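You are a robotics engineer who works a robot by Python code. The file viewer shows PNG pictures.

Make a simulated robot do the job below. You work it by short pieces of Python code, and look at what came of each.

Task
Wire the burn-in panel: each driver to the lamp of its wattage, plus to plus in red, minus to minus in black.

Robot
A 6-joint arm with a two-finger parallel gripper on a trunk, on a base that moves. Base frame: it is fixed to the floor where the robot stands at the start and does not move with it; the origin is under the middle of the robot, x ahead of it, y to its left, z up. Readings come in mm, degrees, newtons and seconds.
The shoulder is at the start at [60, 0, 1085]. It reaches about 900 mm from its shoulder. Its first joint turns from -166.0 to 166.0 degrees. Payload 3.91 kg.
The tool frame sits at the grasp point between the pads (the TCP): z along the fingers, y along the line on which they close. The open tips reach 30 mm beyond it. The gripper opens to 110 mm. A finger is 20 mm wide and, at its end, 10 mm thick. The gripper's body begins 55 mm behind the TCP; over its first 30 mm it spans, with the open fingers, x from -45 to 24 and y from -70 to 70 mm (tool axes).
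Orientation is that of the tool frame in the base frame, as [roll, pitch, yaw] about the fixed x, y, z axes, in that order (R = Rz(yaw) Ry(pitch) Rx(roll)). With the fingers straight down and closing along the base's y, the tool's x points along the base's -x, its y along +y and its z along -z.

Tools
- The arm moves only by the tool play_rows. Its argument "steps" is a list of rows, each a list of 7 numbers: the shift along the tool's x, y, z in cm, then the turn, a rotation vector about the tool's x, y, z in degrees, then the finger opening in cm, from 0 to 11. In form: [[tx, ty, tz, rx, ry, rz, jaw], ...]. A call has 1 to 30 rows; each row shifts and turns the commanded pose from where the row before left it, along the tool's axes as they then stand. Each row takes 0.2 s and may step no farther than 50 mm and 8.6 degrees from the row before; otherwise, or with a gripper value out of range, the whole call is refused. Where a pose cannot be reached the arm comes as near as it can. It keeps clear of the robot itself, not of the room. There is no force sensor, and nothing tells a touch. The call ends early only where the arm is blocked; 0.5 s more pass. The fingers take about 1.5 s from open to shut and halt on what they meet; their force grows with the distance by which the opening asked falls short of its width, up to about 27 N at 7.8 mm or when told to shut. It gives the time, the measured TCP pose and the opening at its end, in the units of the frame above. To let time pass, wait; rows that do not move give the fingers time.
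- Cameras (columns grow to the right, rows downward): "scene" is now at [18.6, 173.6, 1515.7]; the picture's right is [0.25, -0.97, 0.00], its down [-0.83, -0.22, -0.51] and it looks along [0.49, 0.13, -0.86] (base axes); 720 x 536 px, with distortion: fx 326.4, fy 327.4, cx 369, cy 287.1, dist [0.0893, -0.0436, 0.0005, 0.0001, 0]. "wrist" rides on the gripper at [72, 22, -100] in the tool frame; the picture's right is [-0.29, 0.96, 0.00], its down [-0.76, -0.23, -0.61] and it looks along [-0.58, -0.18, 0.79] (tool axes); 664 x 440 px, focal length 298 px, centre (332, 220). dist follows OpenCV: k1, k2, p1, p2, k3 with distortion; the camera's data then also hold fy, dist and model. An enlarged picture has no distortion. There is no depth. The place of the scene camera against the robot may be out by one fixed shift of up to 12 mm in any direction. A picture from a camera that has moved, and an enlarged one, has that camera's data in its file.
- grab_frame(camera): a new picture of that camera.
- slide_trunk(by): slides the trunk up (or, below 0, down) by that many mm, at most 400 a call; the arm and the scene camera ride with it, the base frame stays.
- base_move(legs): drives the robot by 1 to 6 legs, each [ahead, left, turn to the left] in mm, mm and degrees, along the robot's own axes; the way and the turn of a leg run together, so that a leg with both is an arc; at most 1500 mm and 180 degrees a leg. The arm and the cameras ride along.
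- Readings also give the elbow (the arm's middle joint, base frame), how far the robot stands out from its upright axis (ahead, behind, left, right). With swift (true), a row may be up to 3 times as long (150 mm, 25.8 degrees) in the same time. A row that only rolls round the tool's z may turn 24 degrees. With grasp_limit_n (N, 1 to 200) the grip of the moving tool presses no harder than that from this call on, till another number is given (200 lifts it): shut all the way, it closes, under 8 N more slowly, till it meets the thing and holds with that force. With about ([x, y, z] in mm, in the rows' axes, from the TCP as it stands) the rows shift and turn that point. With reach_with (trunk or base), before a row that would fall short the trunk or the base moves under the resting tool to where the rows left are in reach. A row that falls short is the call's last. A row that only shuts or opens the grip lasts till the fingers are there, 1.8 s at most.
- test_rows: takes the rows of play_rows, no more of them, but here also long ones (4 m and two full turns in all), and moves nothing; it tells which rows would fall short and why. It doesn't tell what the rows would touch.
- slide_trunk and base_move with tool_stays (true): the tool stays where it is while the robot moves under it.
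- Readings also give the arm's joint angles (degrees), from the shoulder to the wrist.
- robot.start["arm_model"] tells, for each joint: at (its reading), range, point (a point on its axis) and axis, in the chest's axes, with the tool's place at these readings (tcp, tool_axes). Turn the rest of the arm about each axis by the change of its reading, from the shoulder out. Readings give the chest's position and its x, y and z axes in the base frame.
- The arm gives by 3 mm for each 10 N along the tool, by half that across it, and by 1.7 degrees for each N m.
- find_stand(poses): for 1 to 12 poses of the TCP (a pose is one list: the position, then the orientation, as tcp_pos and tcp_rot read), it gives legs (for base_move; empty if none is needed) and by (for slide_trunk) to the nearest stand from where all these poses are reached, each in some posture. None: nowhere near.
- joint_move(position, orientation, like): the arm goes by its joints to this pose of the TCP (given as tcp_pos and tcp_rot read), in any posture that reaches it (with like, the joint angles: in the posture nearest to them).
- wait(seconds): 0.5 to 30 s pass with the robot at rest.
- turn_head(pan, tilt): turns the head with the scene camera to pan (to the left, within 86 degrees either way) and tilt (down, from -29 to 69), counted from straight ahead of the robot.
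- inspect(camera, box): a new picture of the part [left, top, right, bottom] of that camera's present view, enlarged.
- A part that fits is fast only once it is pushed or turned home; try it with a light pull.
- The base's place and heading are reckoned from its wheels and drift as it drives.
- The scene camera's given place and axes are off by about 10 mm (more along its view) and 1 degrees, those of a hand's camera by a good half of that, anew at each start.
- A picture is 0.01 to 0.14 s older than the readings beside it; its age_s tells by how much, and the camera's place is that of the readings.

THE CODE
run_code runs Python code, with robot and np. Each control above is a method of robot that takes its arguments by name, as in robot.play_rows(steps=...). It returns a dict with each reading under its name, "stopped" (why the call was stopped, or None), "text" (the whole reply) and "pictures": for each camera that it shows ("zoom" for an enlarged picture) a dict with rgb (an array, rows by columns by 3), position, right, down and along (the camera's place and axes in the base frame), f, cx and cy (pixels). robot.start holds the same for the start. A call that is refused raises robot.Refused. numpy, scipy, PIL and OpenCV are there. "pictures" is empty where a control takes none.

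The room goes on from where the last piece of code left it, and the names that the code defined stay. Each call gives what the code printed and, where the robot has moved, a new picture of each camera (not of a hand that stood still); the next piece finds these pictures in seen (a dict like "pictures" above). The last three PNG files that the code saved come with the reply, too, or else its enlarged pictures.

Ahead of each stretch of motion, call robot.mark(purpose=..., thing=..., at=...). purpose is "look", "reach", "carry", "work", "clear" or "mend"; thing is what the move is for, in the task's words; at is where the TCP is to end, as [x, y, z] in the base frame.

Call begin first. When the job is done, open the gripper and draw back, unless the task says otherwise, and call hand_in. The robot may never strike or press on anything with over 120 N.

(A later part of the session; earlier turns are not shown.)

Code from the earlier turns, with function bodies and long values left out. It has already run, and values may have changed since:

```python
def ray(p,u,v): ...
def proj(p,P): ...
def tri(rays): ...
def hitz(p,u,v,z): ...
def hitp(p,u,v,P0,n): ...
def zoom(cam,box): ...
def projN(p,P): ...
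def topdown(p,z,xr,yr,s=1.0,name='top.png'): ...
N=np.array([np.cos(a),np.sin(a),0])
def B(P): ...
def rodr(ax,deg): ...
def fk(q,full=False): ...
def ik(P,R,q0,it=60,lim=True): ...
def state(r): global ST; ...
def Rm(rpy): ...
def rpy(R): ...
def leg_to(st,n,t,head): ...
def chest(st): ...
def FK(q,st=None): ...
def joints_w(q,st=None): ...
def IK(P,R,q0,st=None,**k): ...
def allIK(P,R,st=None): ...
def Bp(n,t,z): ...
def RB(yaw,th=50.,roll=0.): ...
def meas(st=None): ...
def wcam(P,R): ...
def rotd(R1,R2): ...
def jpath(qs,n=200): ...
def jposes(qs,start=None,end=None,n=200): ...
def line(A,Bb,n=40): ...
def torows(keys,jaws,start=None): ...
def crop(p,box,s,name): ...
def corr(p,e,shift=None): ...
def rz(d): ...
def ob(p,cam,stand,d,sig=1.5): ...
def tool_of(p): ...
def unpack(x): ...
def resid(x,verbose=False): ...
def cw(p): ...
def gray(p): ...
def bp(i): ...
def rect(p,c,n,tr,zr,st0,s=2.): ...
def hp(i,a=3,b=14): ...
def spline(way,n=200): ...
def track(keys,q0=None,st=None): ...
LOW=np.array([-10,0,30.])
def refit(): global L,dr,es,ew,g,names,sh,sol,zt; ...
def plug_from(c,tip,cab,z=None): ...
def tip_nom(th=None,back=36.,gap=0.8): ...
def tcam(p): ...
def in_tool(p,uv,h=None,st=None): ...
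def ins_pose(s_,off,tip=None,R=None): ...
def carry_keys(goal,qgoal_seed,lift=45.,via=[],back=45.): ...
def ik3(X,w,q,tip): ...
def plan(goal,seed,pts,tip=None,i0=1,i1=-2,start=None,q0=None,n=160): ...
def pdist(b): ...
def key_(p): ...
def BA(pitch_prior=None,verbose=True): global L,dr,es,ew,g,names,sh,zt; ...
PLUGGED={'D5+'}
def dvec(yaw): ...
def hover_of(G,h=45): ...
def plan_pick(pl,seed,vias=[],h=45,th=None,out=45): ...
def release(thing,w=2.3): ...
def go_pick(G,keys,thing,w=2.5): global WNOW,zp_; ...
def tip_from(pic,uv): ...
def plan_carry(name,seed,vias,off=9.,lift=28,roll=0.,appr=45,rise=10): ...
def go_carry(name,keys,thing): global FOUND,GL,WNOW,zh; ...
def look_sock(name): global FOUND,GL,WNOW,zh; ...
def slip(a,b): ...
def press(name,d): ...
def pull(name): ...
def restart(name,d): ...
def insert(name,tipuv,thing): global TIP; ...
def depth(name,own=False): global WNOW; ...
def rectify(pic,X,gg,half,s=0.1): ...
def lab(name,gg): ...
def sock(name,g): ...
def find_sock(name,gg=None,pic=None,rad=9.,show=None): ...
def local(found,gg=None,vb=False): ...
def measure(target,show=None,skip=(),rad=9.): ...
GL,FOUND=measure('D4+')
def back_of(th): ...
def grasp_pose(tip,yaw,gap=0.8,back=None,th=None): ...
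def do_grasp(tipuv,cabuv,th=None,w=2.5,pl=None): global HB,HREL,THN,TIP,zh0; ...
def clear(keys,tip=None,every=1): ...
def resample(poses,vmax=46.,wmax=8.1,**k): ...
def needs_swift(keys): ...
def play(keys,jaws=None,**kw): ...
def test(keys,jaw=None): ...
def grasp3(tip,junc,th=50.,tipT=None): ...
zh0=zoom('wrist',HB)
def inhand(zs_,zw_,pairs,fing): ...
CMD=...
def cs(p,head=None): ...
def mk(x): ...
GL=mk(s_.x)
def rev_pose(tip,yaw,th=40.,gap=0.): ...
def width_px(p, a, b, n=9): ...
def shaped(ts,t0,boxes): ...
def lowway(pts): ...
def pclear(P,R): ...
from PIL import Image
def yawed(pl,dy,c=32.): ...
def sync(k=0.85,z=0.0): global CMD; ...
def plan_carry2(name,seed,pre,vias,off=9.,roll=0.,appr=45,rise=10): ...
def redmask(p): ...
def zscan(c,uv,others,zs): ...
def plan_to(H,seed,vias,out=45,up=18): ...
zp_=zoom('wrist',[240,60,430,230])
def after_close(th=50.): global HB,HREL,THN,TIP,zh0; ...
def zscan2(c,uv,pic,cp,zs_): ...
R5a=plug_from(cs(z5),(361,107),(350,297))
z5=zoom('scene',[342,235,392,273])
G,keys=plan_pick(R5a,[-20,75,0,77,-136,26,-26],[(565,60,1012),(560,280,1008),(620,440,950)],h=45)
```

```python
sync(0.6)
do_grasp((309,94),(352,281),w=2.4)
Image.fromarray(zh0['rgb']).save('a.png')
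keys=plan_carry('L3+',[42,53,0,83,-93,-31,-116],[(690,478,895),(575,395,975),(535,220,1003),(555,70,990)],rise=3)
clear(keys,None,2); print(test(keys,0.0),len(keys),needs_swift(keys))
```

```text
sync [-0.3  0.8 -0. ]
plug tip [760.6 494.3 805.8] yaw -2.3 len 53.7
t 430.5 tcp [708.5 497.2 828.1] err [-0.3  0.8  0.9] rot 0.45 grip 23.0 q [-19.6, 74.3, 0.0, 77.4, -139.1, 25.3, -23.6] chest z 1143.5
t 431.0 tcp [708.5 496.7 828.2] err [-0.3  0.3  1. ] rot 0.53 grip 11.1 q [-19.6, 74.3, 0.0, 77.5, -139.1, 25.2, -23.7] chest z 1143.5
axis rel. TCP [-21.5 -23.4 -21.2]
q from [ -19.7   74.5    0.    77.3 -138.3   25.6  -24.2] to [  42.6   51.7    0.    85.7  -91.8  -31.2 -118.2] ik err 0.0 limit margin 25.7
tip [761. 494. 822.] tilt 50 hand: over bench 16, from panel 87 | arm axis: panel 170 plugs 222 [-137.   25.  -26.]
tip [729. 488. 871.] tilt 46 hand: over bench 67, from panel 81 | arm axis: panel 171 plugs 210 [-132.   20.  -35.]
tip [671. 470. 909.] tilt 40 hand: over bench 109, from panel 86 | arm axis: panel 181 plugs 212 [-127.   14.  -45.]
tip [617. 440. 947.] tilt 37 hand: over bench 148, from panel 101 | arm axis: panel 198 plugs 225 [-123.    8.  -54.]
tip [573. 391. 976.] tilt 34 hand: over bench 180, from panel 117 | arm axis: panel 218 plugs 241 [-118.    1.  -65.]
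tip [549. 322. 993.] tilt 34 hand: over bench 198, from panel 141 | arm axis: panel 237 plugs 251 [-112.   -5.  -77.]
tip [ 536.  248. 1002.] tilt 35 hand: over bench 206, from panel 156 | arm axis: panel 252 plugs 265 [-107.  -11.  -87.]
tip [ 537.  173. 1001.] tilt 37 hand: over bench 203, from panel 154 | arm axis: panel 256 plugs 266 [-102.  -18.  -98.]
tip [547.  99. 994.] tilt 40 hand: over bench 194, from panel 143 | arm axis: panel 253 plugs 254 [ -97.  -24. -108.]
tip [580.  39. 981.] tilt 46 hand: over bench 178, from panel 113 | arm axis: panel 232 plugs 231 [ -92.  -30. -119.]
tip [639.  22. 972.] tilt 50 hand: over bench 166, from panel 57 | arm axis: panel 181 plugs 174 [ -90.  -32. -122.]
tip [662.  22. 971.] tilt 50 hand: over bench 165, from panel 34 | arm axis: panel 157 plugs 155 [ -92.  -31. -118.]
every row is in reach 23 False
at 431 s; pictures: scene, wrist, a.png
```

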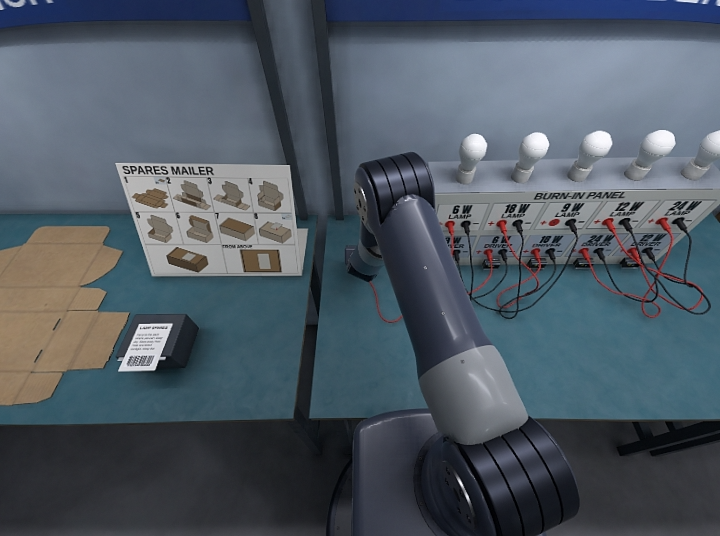

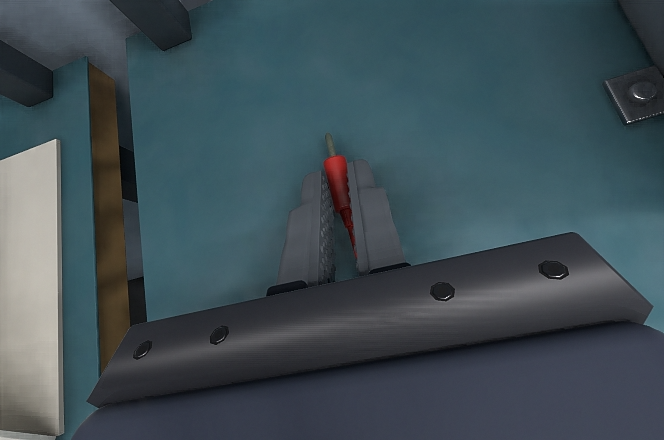

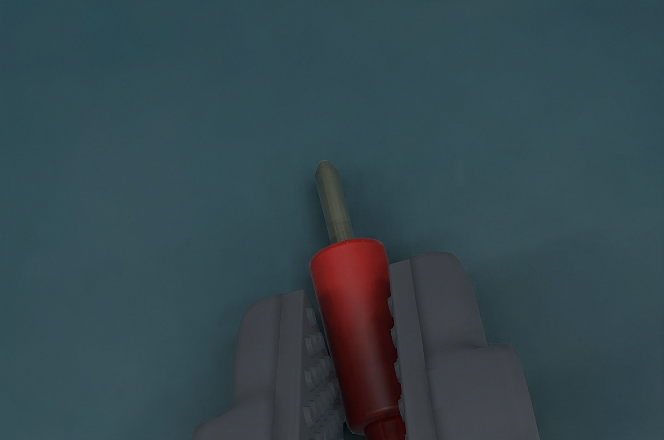

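```python
go_carry('L3+',keys,'red lead to the 9 W lamp plus'); print(FOUND.keys())
z3=zoom('scene',[415,205,585,332]); Image.fromarray(np.clip(z3['rgb']*1.2,0,255).astype('uint8')).save('b.png')
```

```text
t 436.7 tcp [612.6  23.3 994.4] err [2.8 0.9 1.8] rot 0.39 grip 11.1 q [42.3, 51.9, 0.0, 85.3, -92.5, -31.2, -117.6] chest z 1144.4
{'L2m': [-1.0, 0.1], 'L2b': [-0.8, 0.1], 'L3+': [0.5, -0.2], 'L3p': [1.2, -0.5], 'L3m': [-0.7, 0.3], 'L3a': [0.0, -0.2], 'L3b': [-0.9, 0.3], 'L4p': [0.2, 0.2], 'L4a': [0.5, 0.1]}
fit px 1.4 [670.5   1.7  -0.1 859.7]
expected tip px [331.  170.2] socket px [334.4 126.2]
dict_keys(['L2m', 'L2b', 'L3+', 'L3p', 'L3m', 'L3a', 'L3b', 'L4p', 'L4a'])
at 437 s; pictures: scene, wrist, a.png, b.png
```

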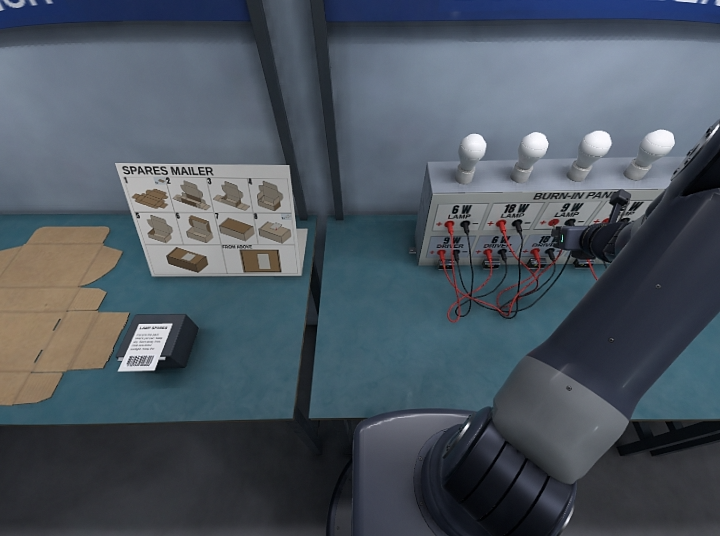

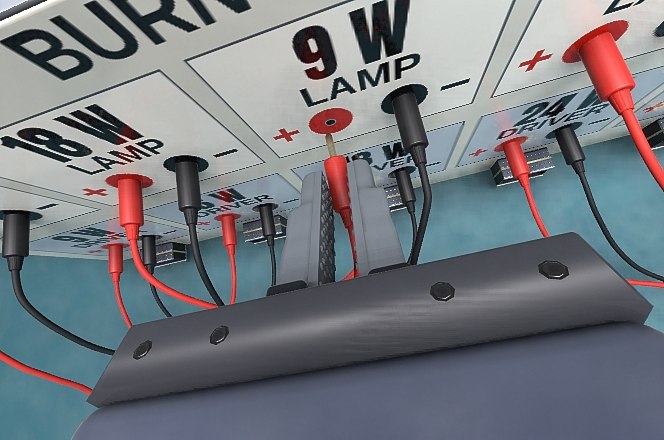

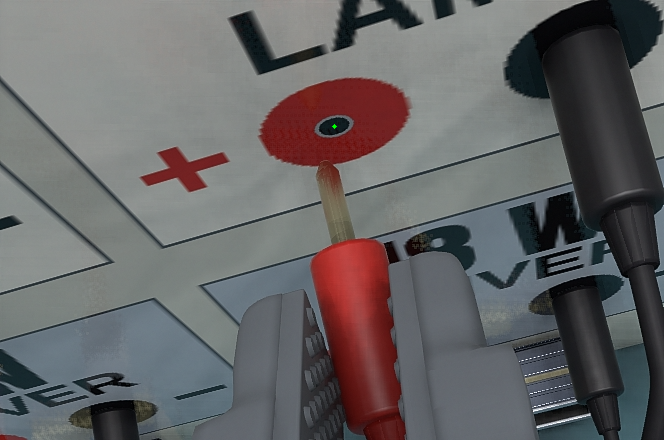

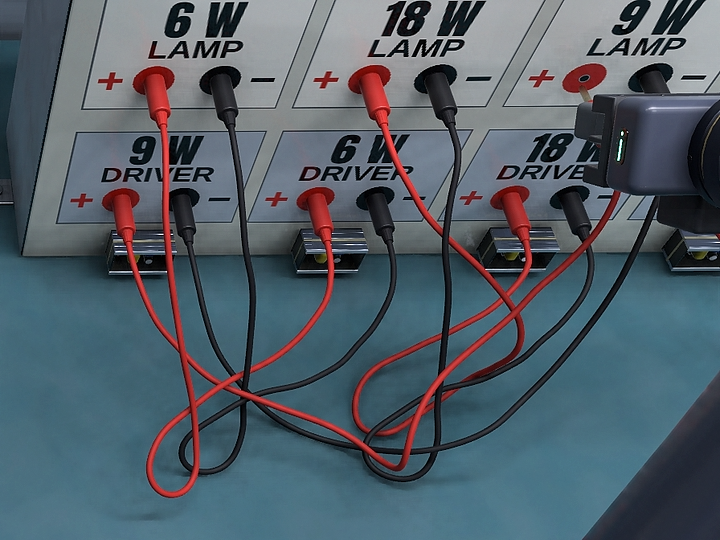

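```python
HREL=-21.5
insert('L3+',(325,161),'red lead in the 9 W lamp plus')
```

```text
TIP [18.3 -0.6 55.2] err [-5.8  2.7  0.4]
t 437.4 tcp [613.9  20.3 993.2] err [1.4 0.6 0.9] rot 0.39 grip 11.1 q [42.4, 52.2, 0.0, 84.5, -93.4, -31.3, -116.7] chest z 1144.4
near [-3.7  0.1  0.8] 9
t 439.3 tcp [621.9  19.  994.3] err [ 1.3 -0.7  2.7] rot 0.58 grip 11.0 q [41.7, 52.9, 0.0, 83.1, -93.9, -31.0, -115.6] chest z 1144.5
started [ 4.5 -0.1  1. ] 8 slip (0, 1, 0.99)
t 440.3 tcp [635.3  20.6 994.2] err [-4.4  0.9  2.6] rot 0.66 grip 11.0 q [40.6, 53.9, 0.0, 80.6, -97.0, -30.1, -111.2] chest z 1144.5
pressed [16.5  0.3  0.2] 8 slip (0, 2, 0.98)
t 440.9 tcp [635.2  20.7 994. ] err [2.2 1.  2.4] rot 0.65 grip 11.0 q [40.7, 53.7, 0.0, 81.1, -96.0, -30.1, -112.4] chest z 1144.1
pulled [16.5  0.4  0.3] 8 slip (0, 2, 0.98)
HOLDS
at 441 s; pictures: scene, wrist, a.png, b.png
```

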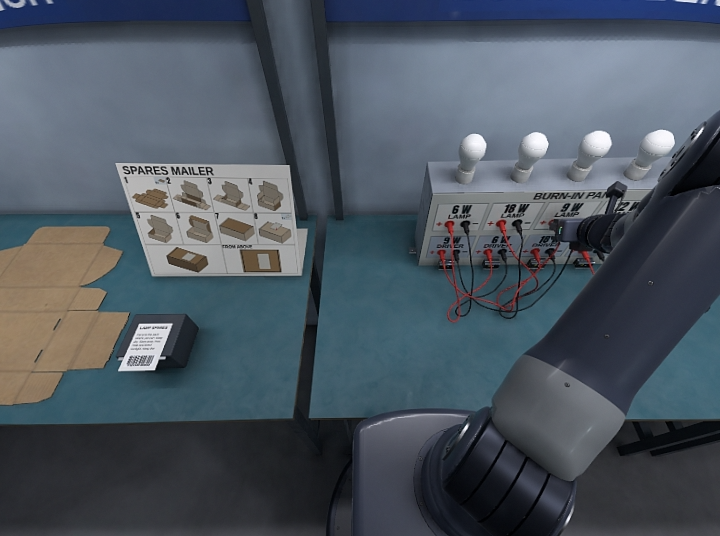

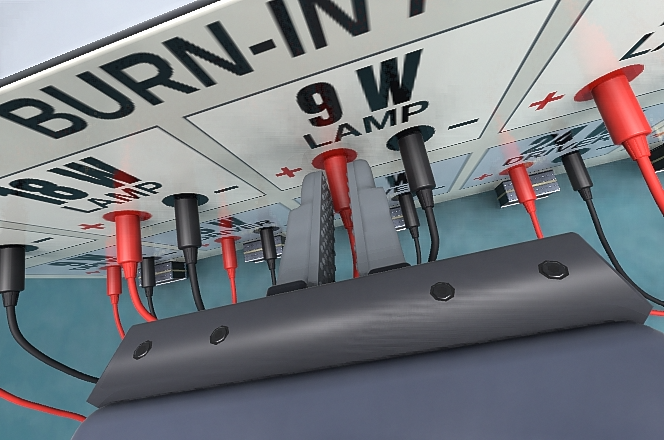

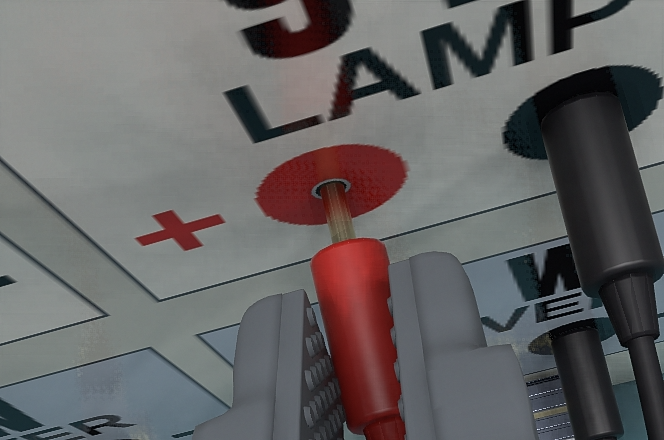

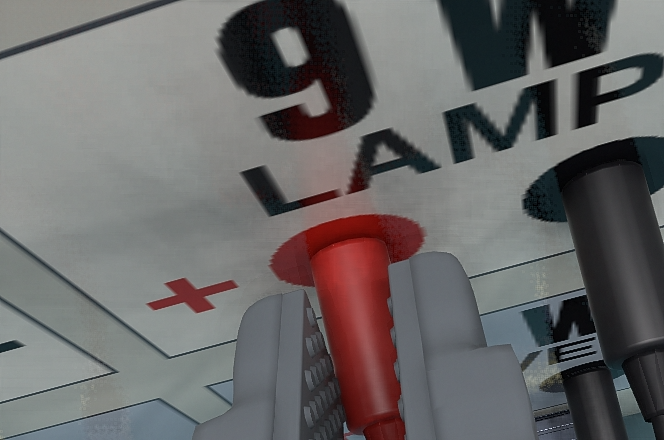

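```python
Re=RB(0,60); E=(Bp(490,-30,1040),Re)
release('red lead in the 9 W lamp plus')
keys=resample(spline([tuple(CMD),(CMD[0]-50*CMD[1][:,2],CMD[1]),E]),vmax=40)
clear(keys,LOW,2); t_=test(keys,2.3); print(t_); assert 'every row' in t_
robot.mark(purpose='clear',thing='burn-in panel',at=[float(v) for v in E[0]])
play(keys,[2.3]*3+[6.0]*(len(keys)-3))
z3=zoom('scene',[415,190,605,332]); Image.fromarray(np.clip(z3['rgb']*1.15,0,255).astype('uint8')).save('a.png')
Image.fromarray(robot.grab_frame(camera='wrist')['pictures']['wrist']['rgb']).resize((1328,880),Image.LANCZOS).save('b.png')
```

```text
t 441.6 tcp [636.4  19.9 992.2] err [1.8 0.2 0.6] rot 0.46 grip 23.1 q [40.6, 54.1, 0.0, 80.6, -95.7, -30.2, -112.5] chest z 1144.1
tip [640.  20. 977.] tilt 50 hand: over bench 177, from panel 20 | arm axis: panel 144 plugs 148 [ -96.  -31. -113.]
tip [ 584.   14. 1006.] tilt 53 hand: over bench 205, from panel 77 | arm axis: panel 206 plugs 208 [ -91.  -36. -122.]
tip [ 530.  -16. 1015.] tilt 58 hand: over bench 215, from panel 133 | arm axis: panel 268 plugs 258 [ -88.  -46. -131.]
tip [ 511.  -30. 1016.] tilt 60 hand: over bench 216, from panel 152 | arm axis: panel 290 plugs 275 [ -89.  -49. -133.]
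every row is in reach
t 443.6 tcp [ 492.8  -31.8 1042.5] err [ 2.8 -1.8  2.5] rot 0.48 grip 60.2 q [60.6, 45.1, 0.0, 95.1, -89.9, -49.2, -132.2] chest z 1144.1
at 444 s; pictures: scene, wrist, a.png, b.png
```

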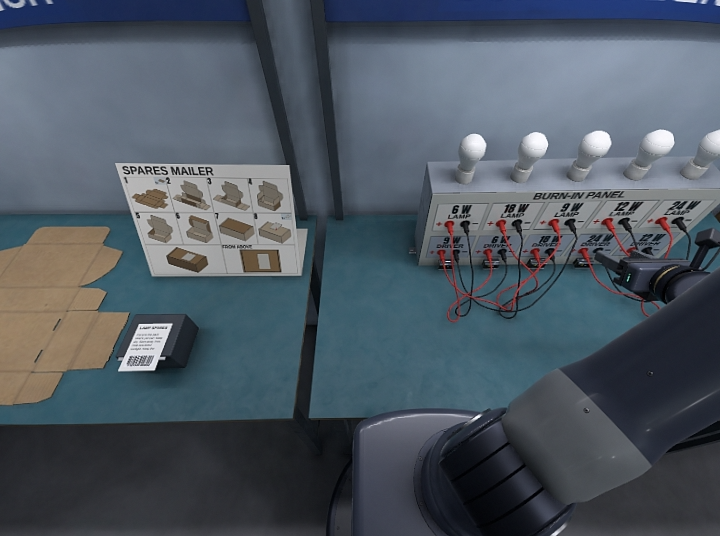

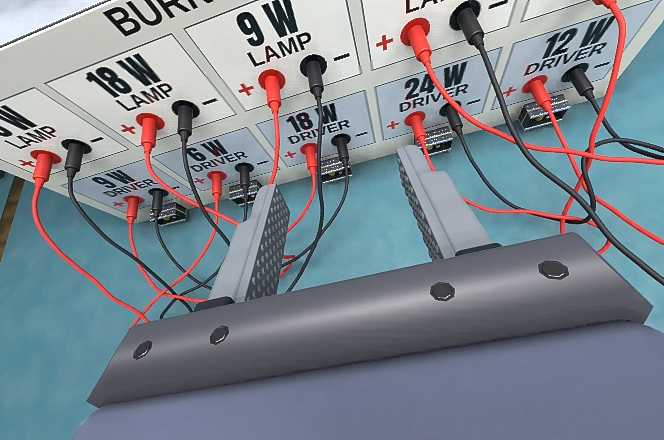

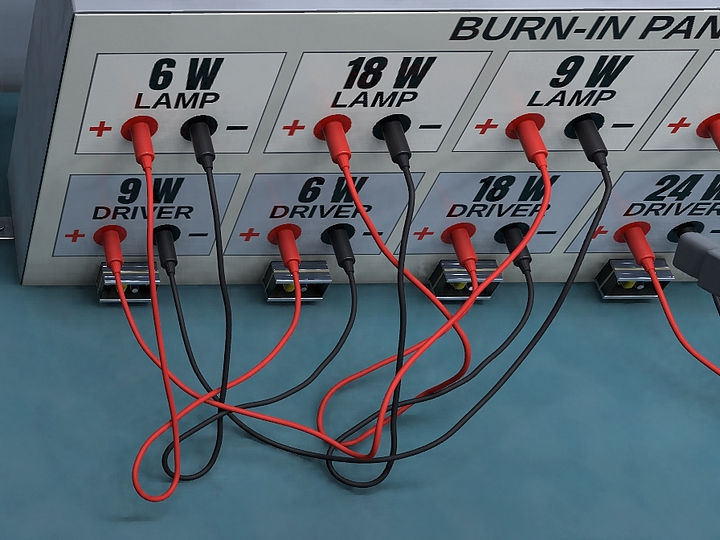

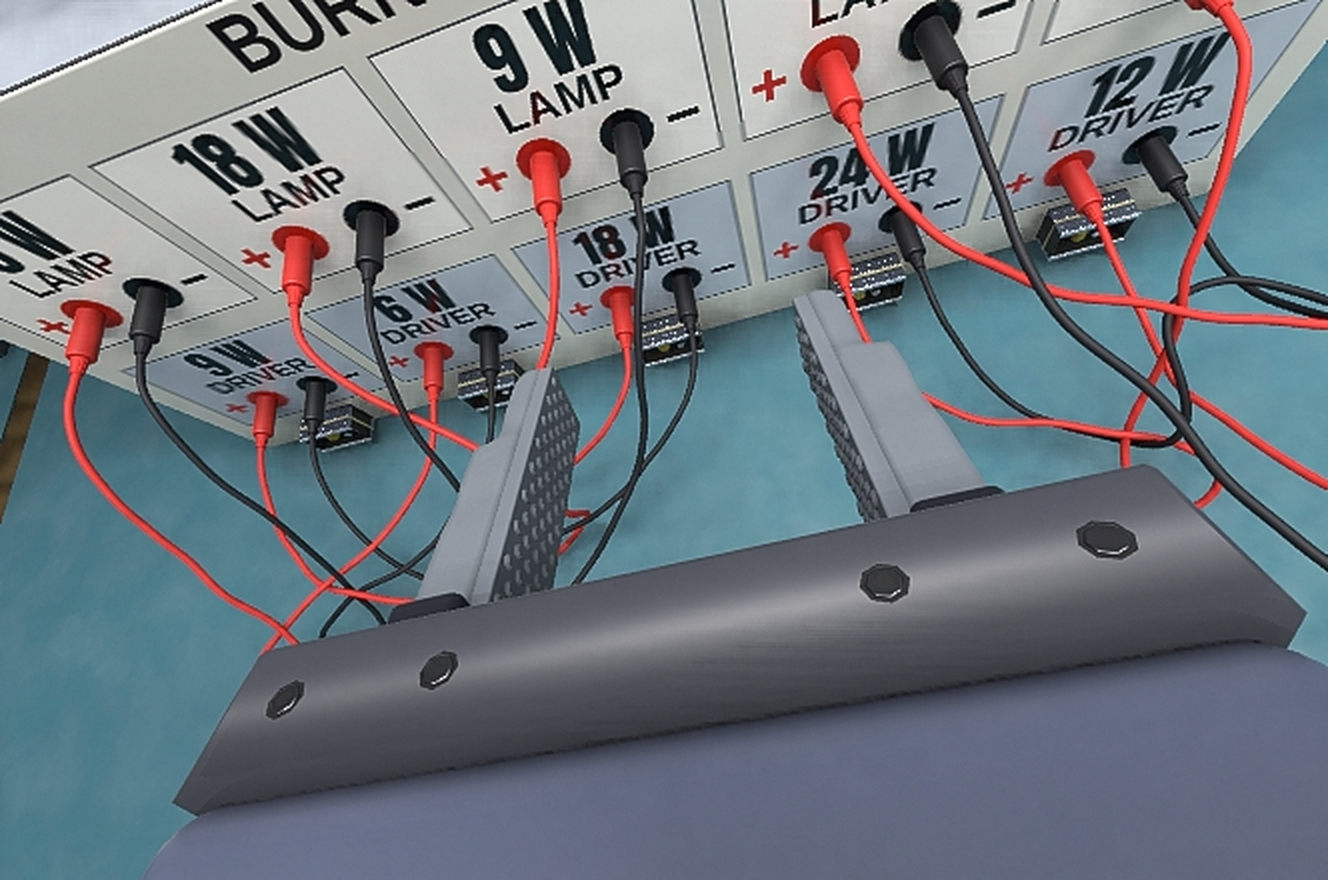

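```python
Wf=robot.grab_frame(camera='wrist')['pictures']['wrist']; Sf=robot.grab_frame(camera='scene')['pictures']['scene']
tiles=[]
for row in 'LD':
    tl=[]
    for c in range(1,6):
        X=(sock(row+str(c)+'+',GL)+sock(row+str(c)+'-',GL))/2-12*N
        u=proj(cw(Wf),X); cam='wrist'; hw=42 if row=='L' else 34
        if not(hw<u[0]<664-hw and 26<u[1]<400): u=proj(cs(Sf),X); cam='scene'; hw=22
        z_=zoom(cam,[u[0]-hw,max(0,u[1]-hw*0.7),u[0]+hw,max(0,u[1]-hw*0.7)+hw*1.4])
        tl.append(np.array(Image.fromarray(np.clip(z_['rgb']*1.25,0,255).astype('uint8')).resize((420,294),Image.LANCZOS)))
    tiles.append(tl)
Image.fromarray(np.vstack([np.hstack(t[:3]) for t in tiles])).save('a.png')
Image.fromarray(np.vstack([np.hstack(t[3:]) for t in tiles])).save('b.png')
z6=zoom('scene',[590,195,720,260]); Image.fromarray(np.clip(z6['rgb']*1.2,0,255).astype('uint8')).save('c.png')
print(sorted(PLUGGED),len(PLUGGED))
```

```text
['D1+', 'D1-', 'D2+', 'D2-', 'D3+', 'D3-', 'D4+', 'D4-', 'D5+', 'D5-', 'L1+', 'L1-', 'L2+', 'L2-', 'L3+', 'L3-', 'L4+', 'L4-', 'L5+', 'L5-'] 20
at 444 s; pictures: a.png, b.png, c.png
```

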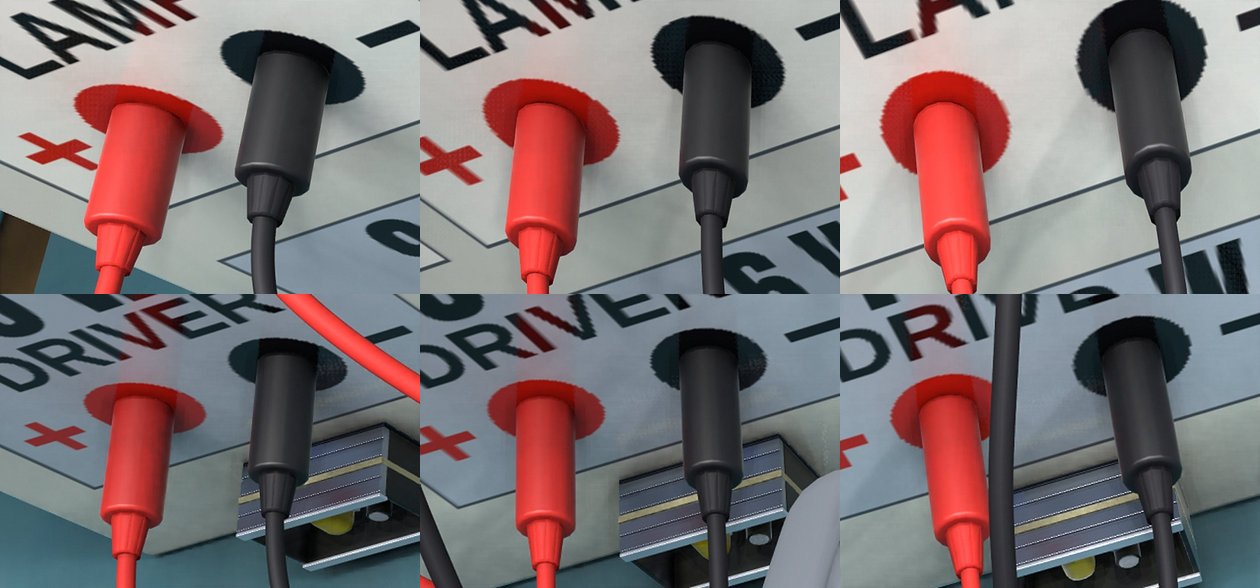

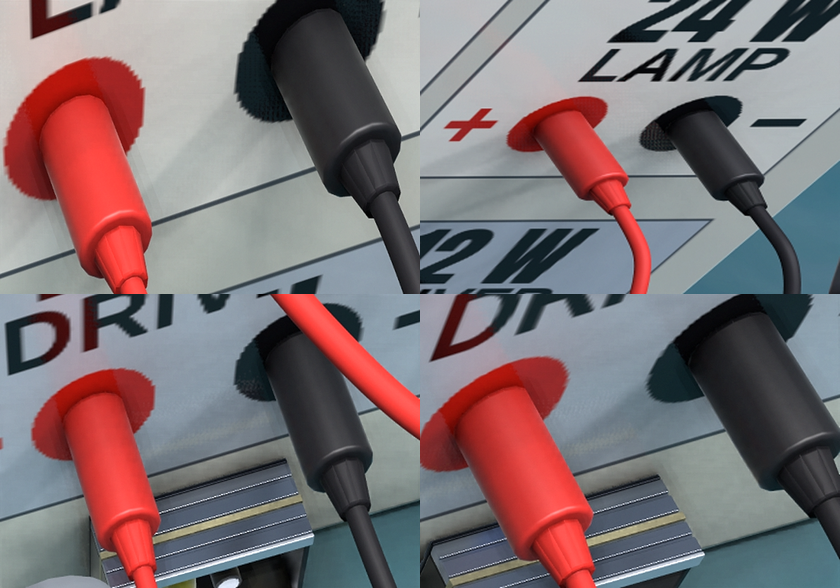

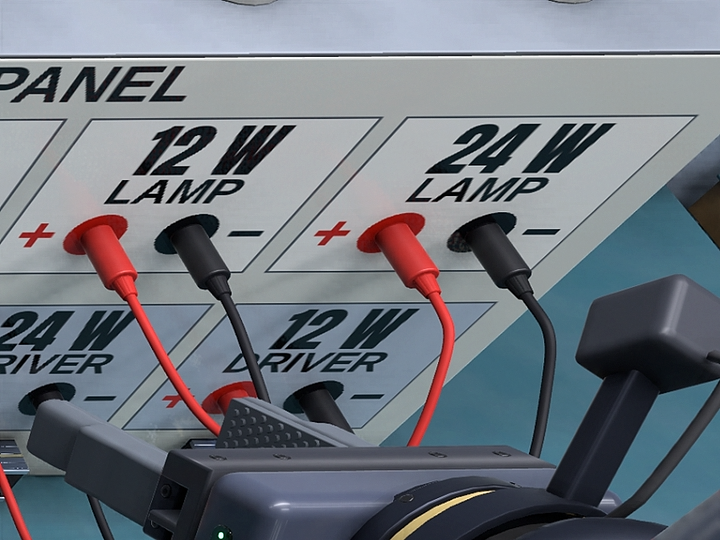

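Request:
hand_in()

```text
Handed in.
```

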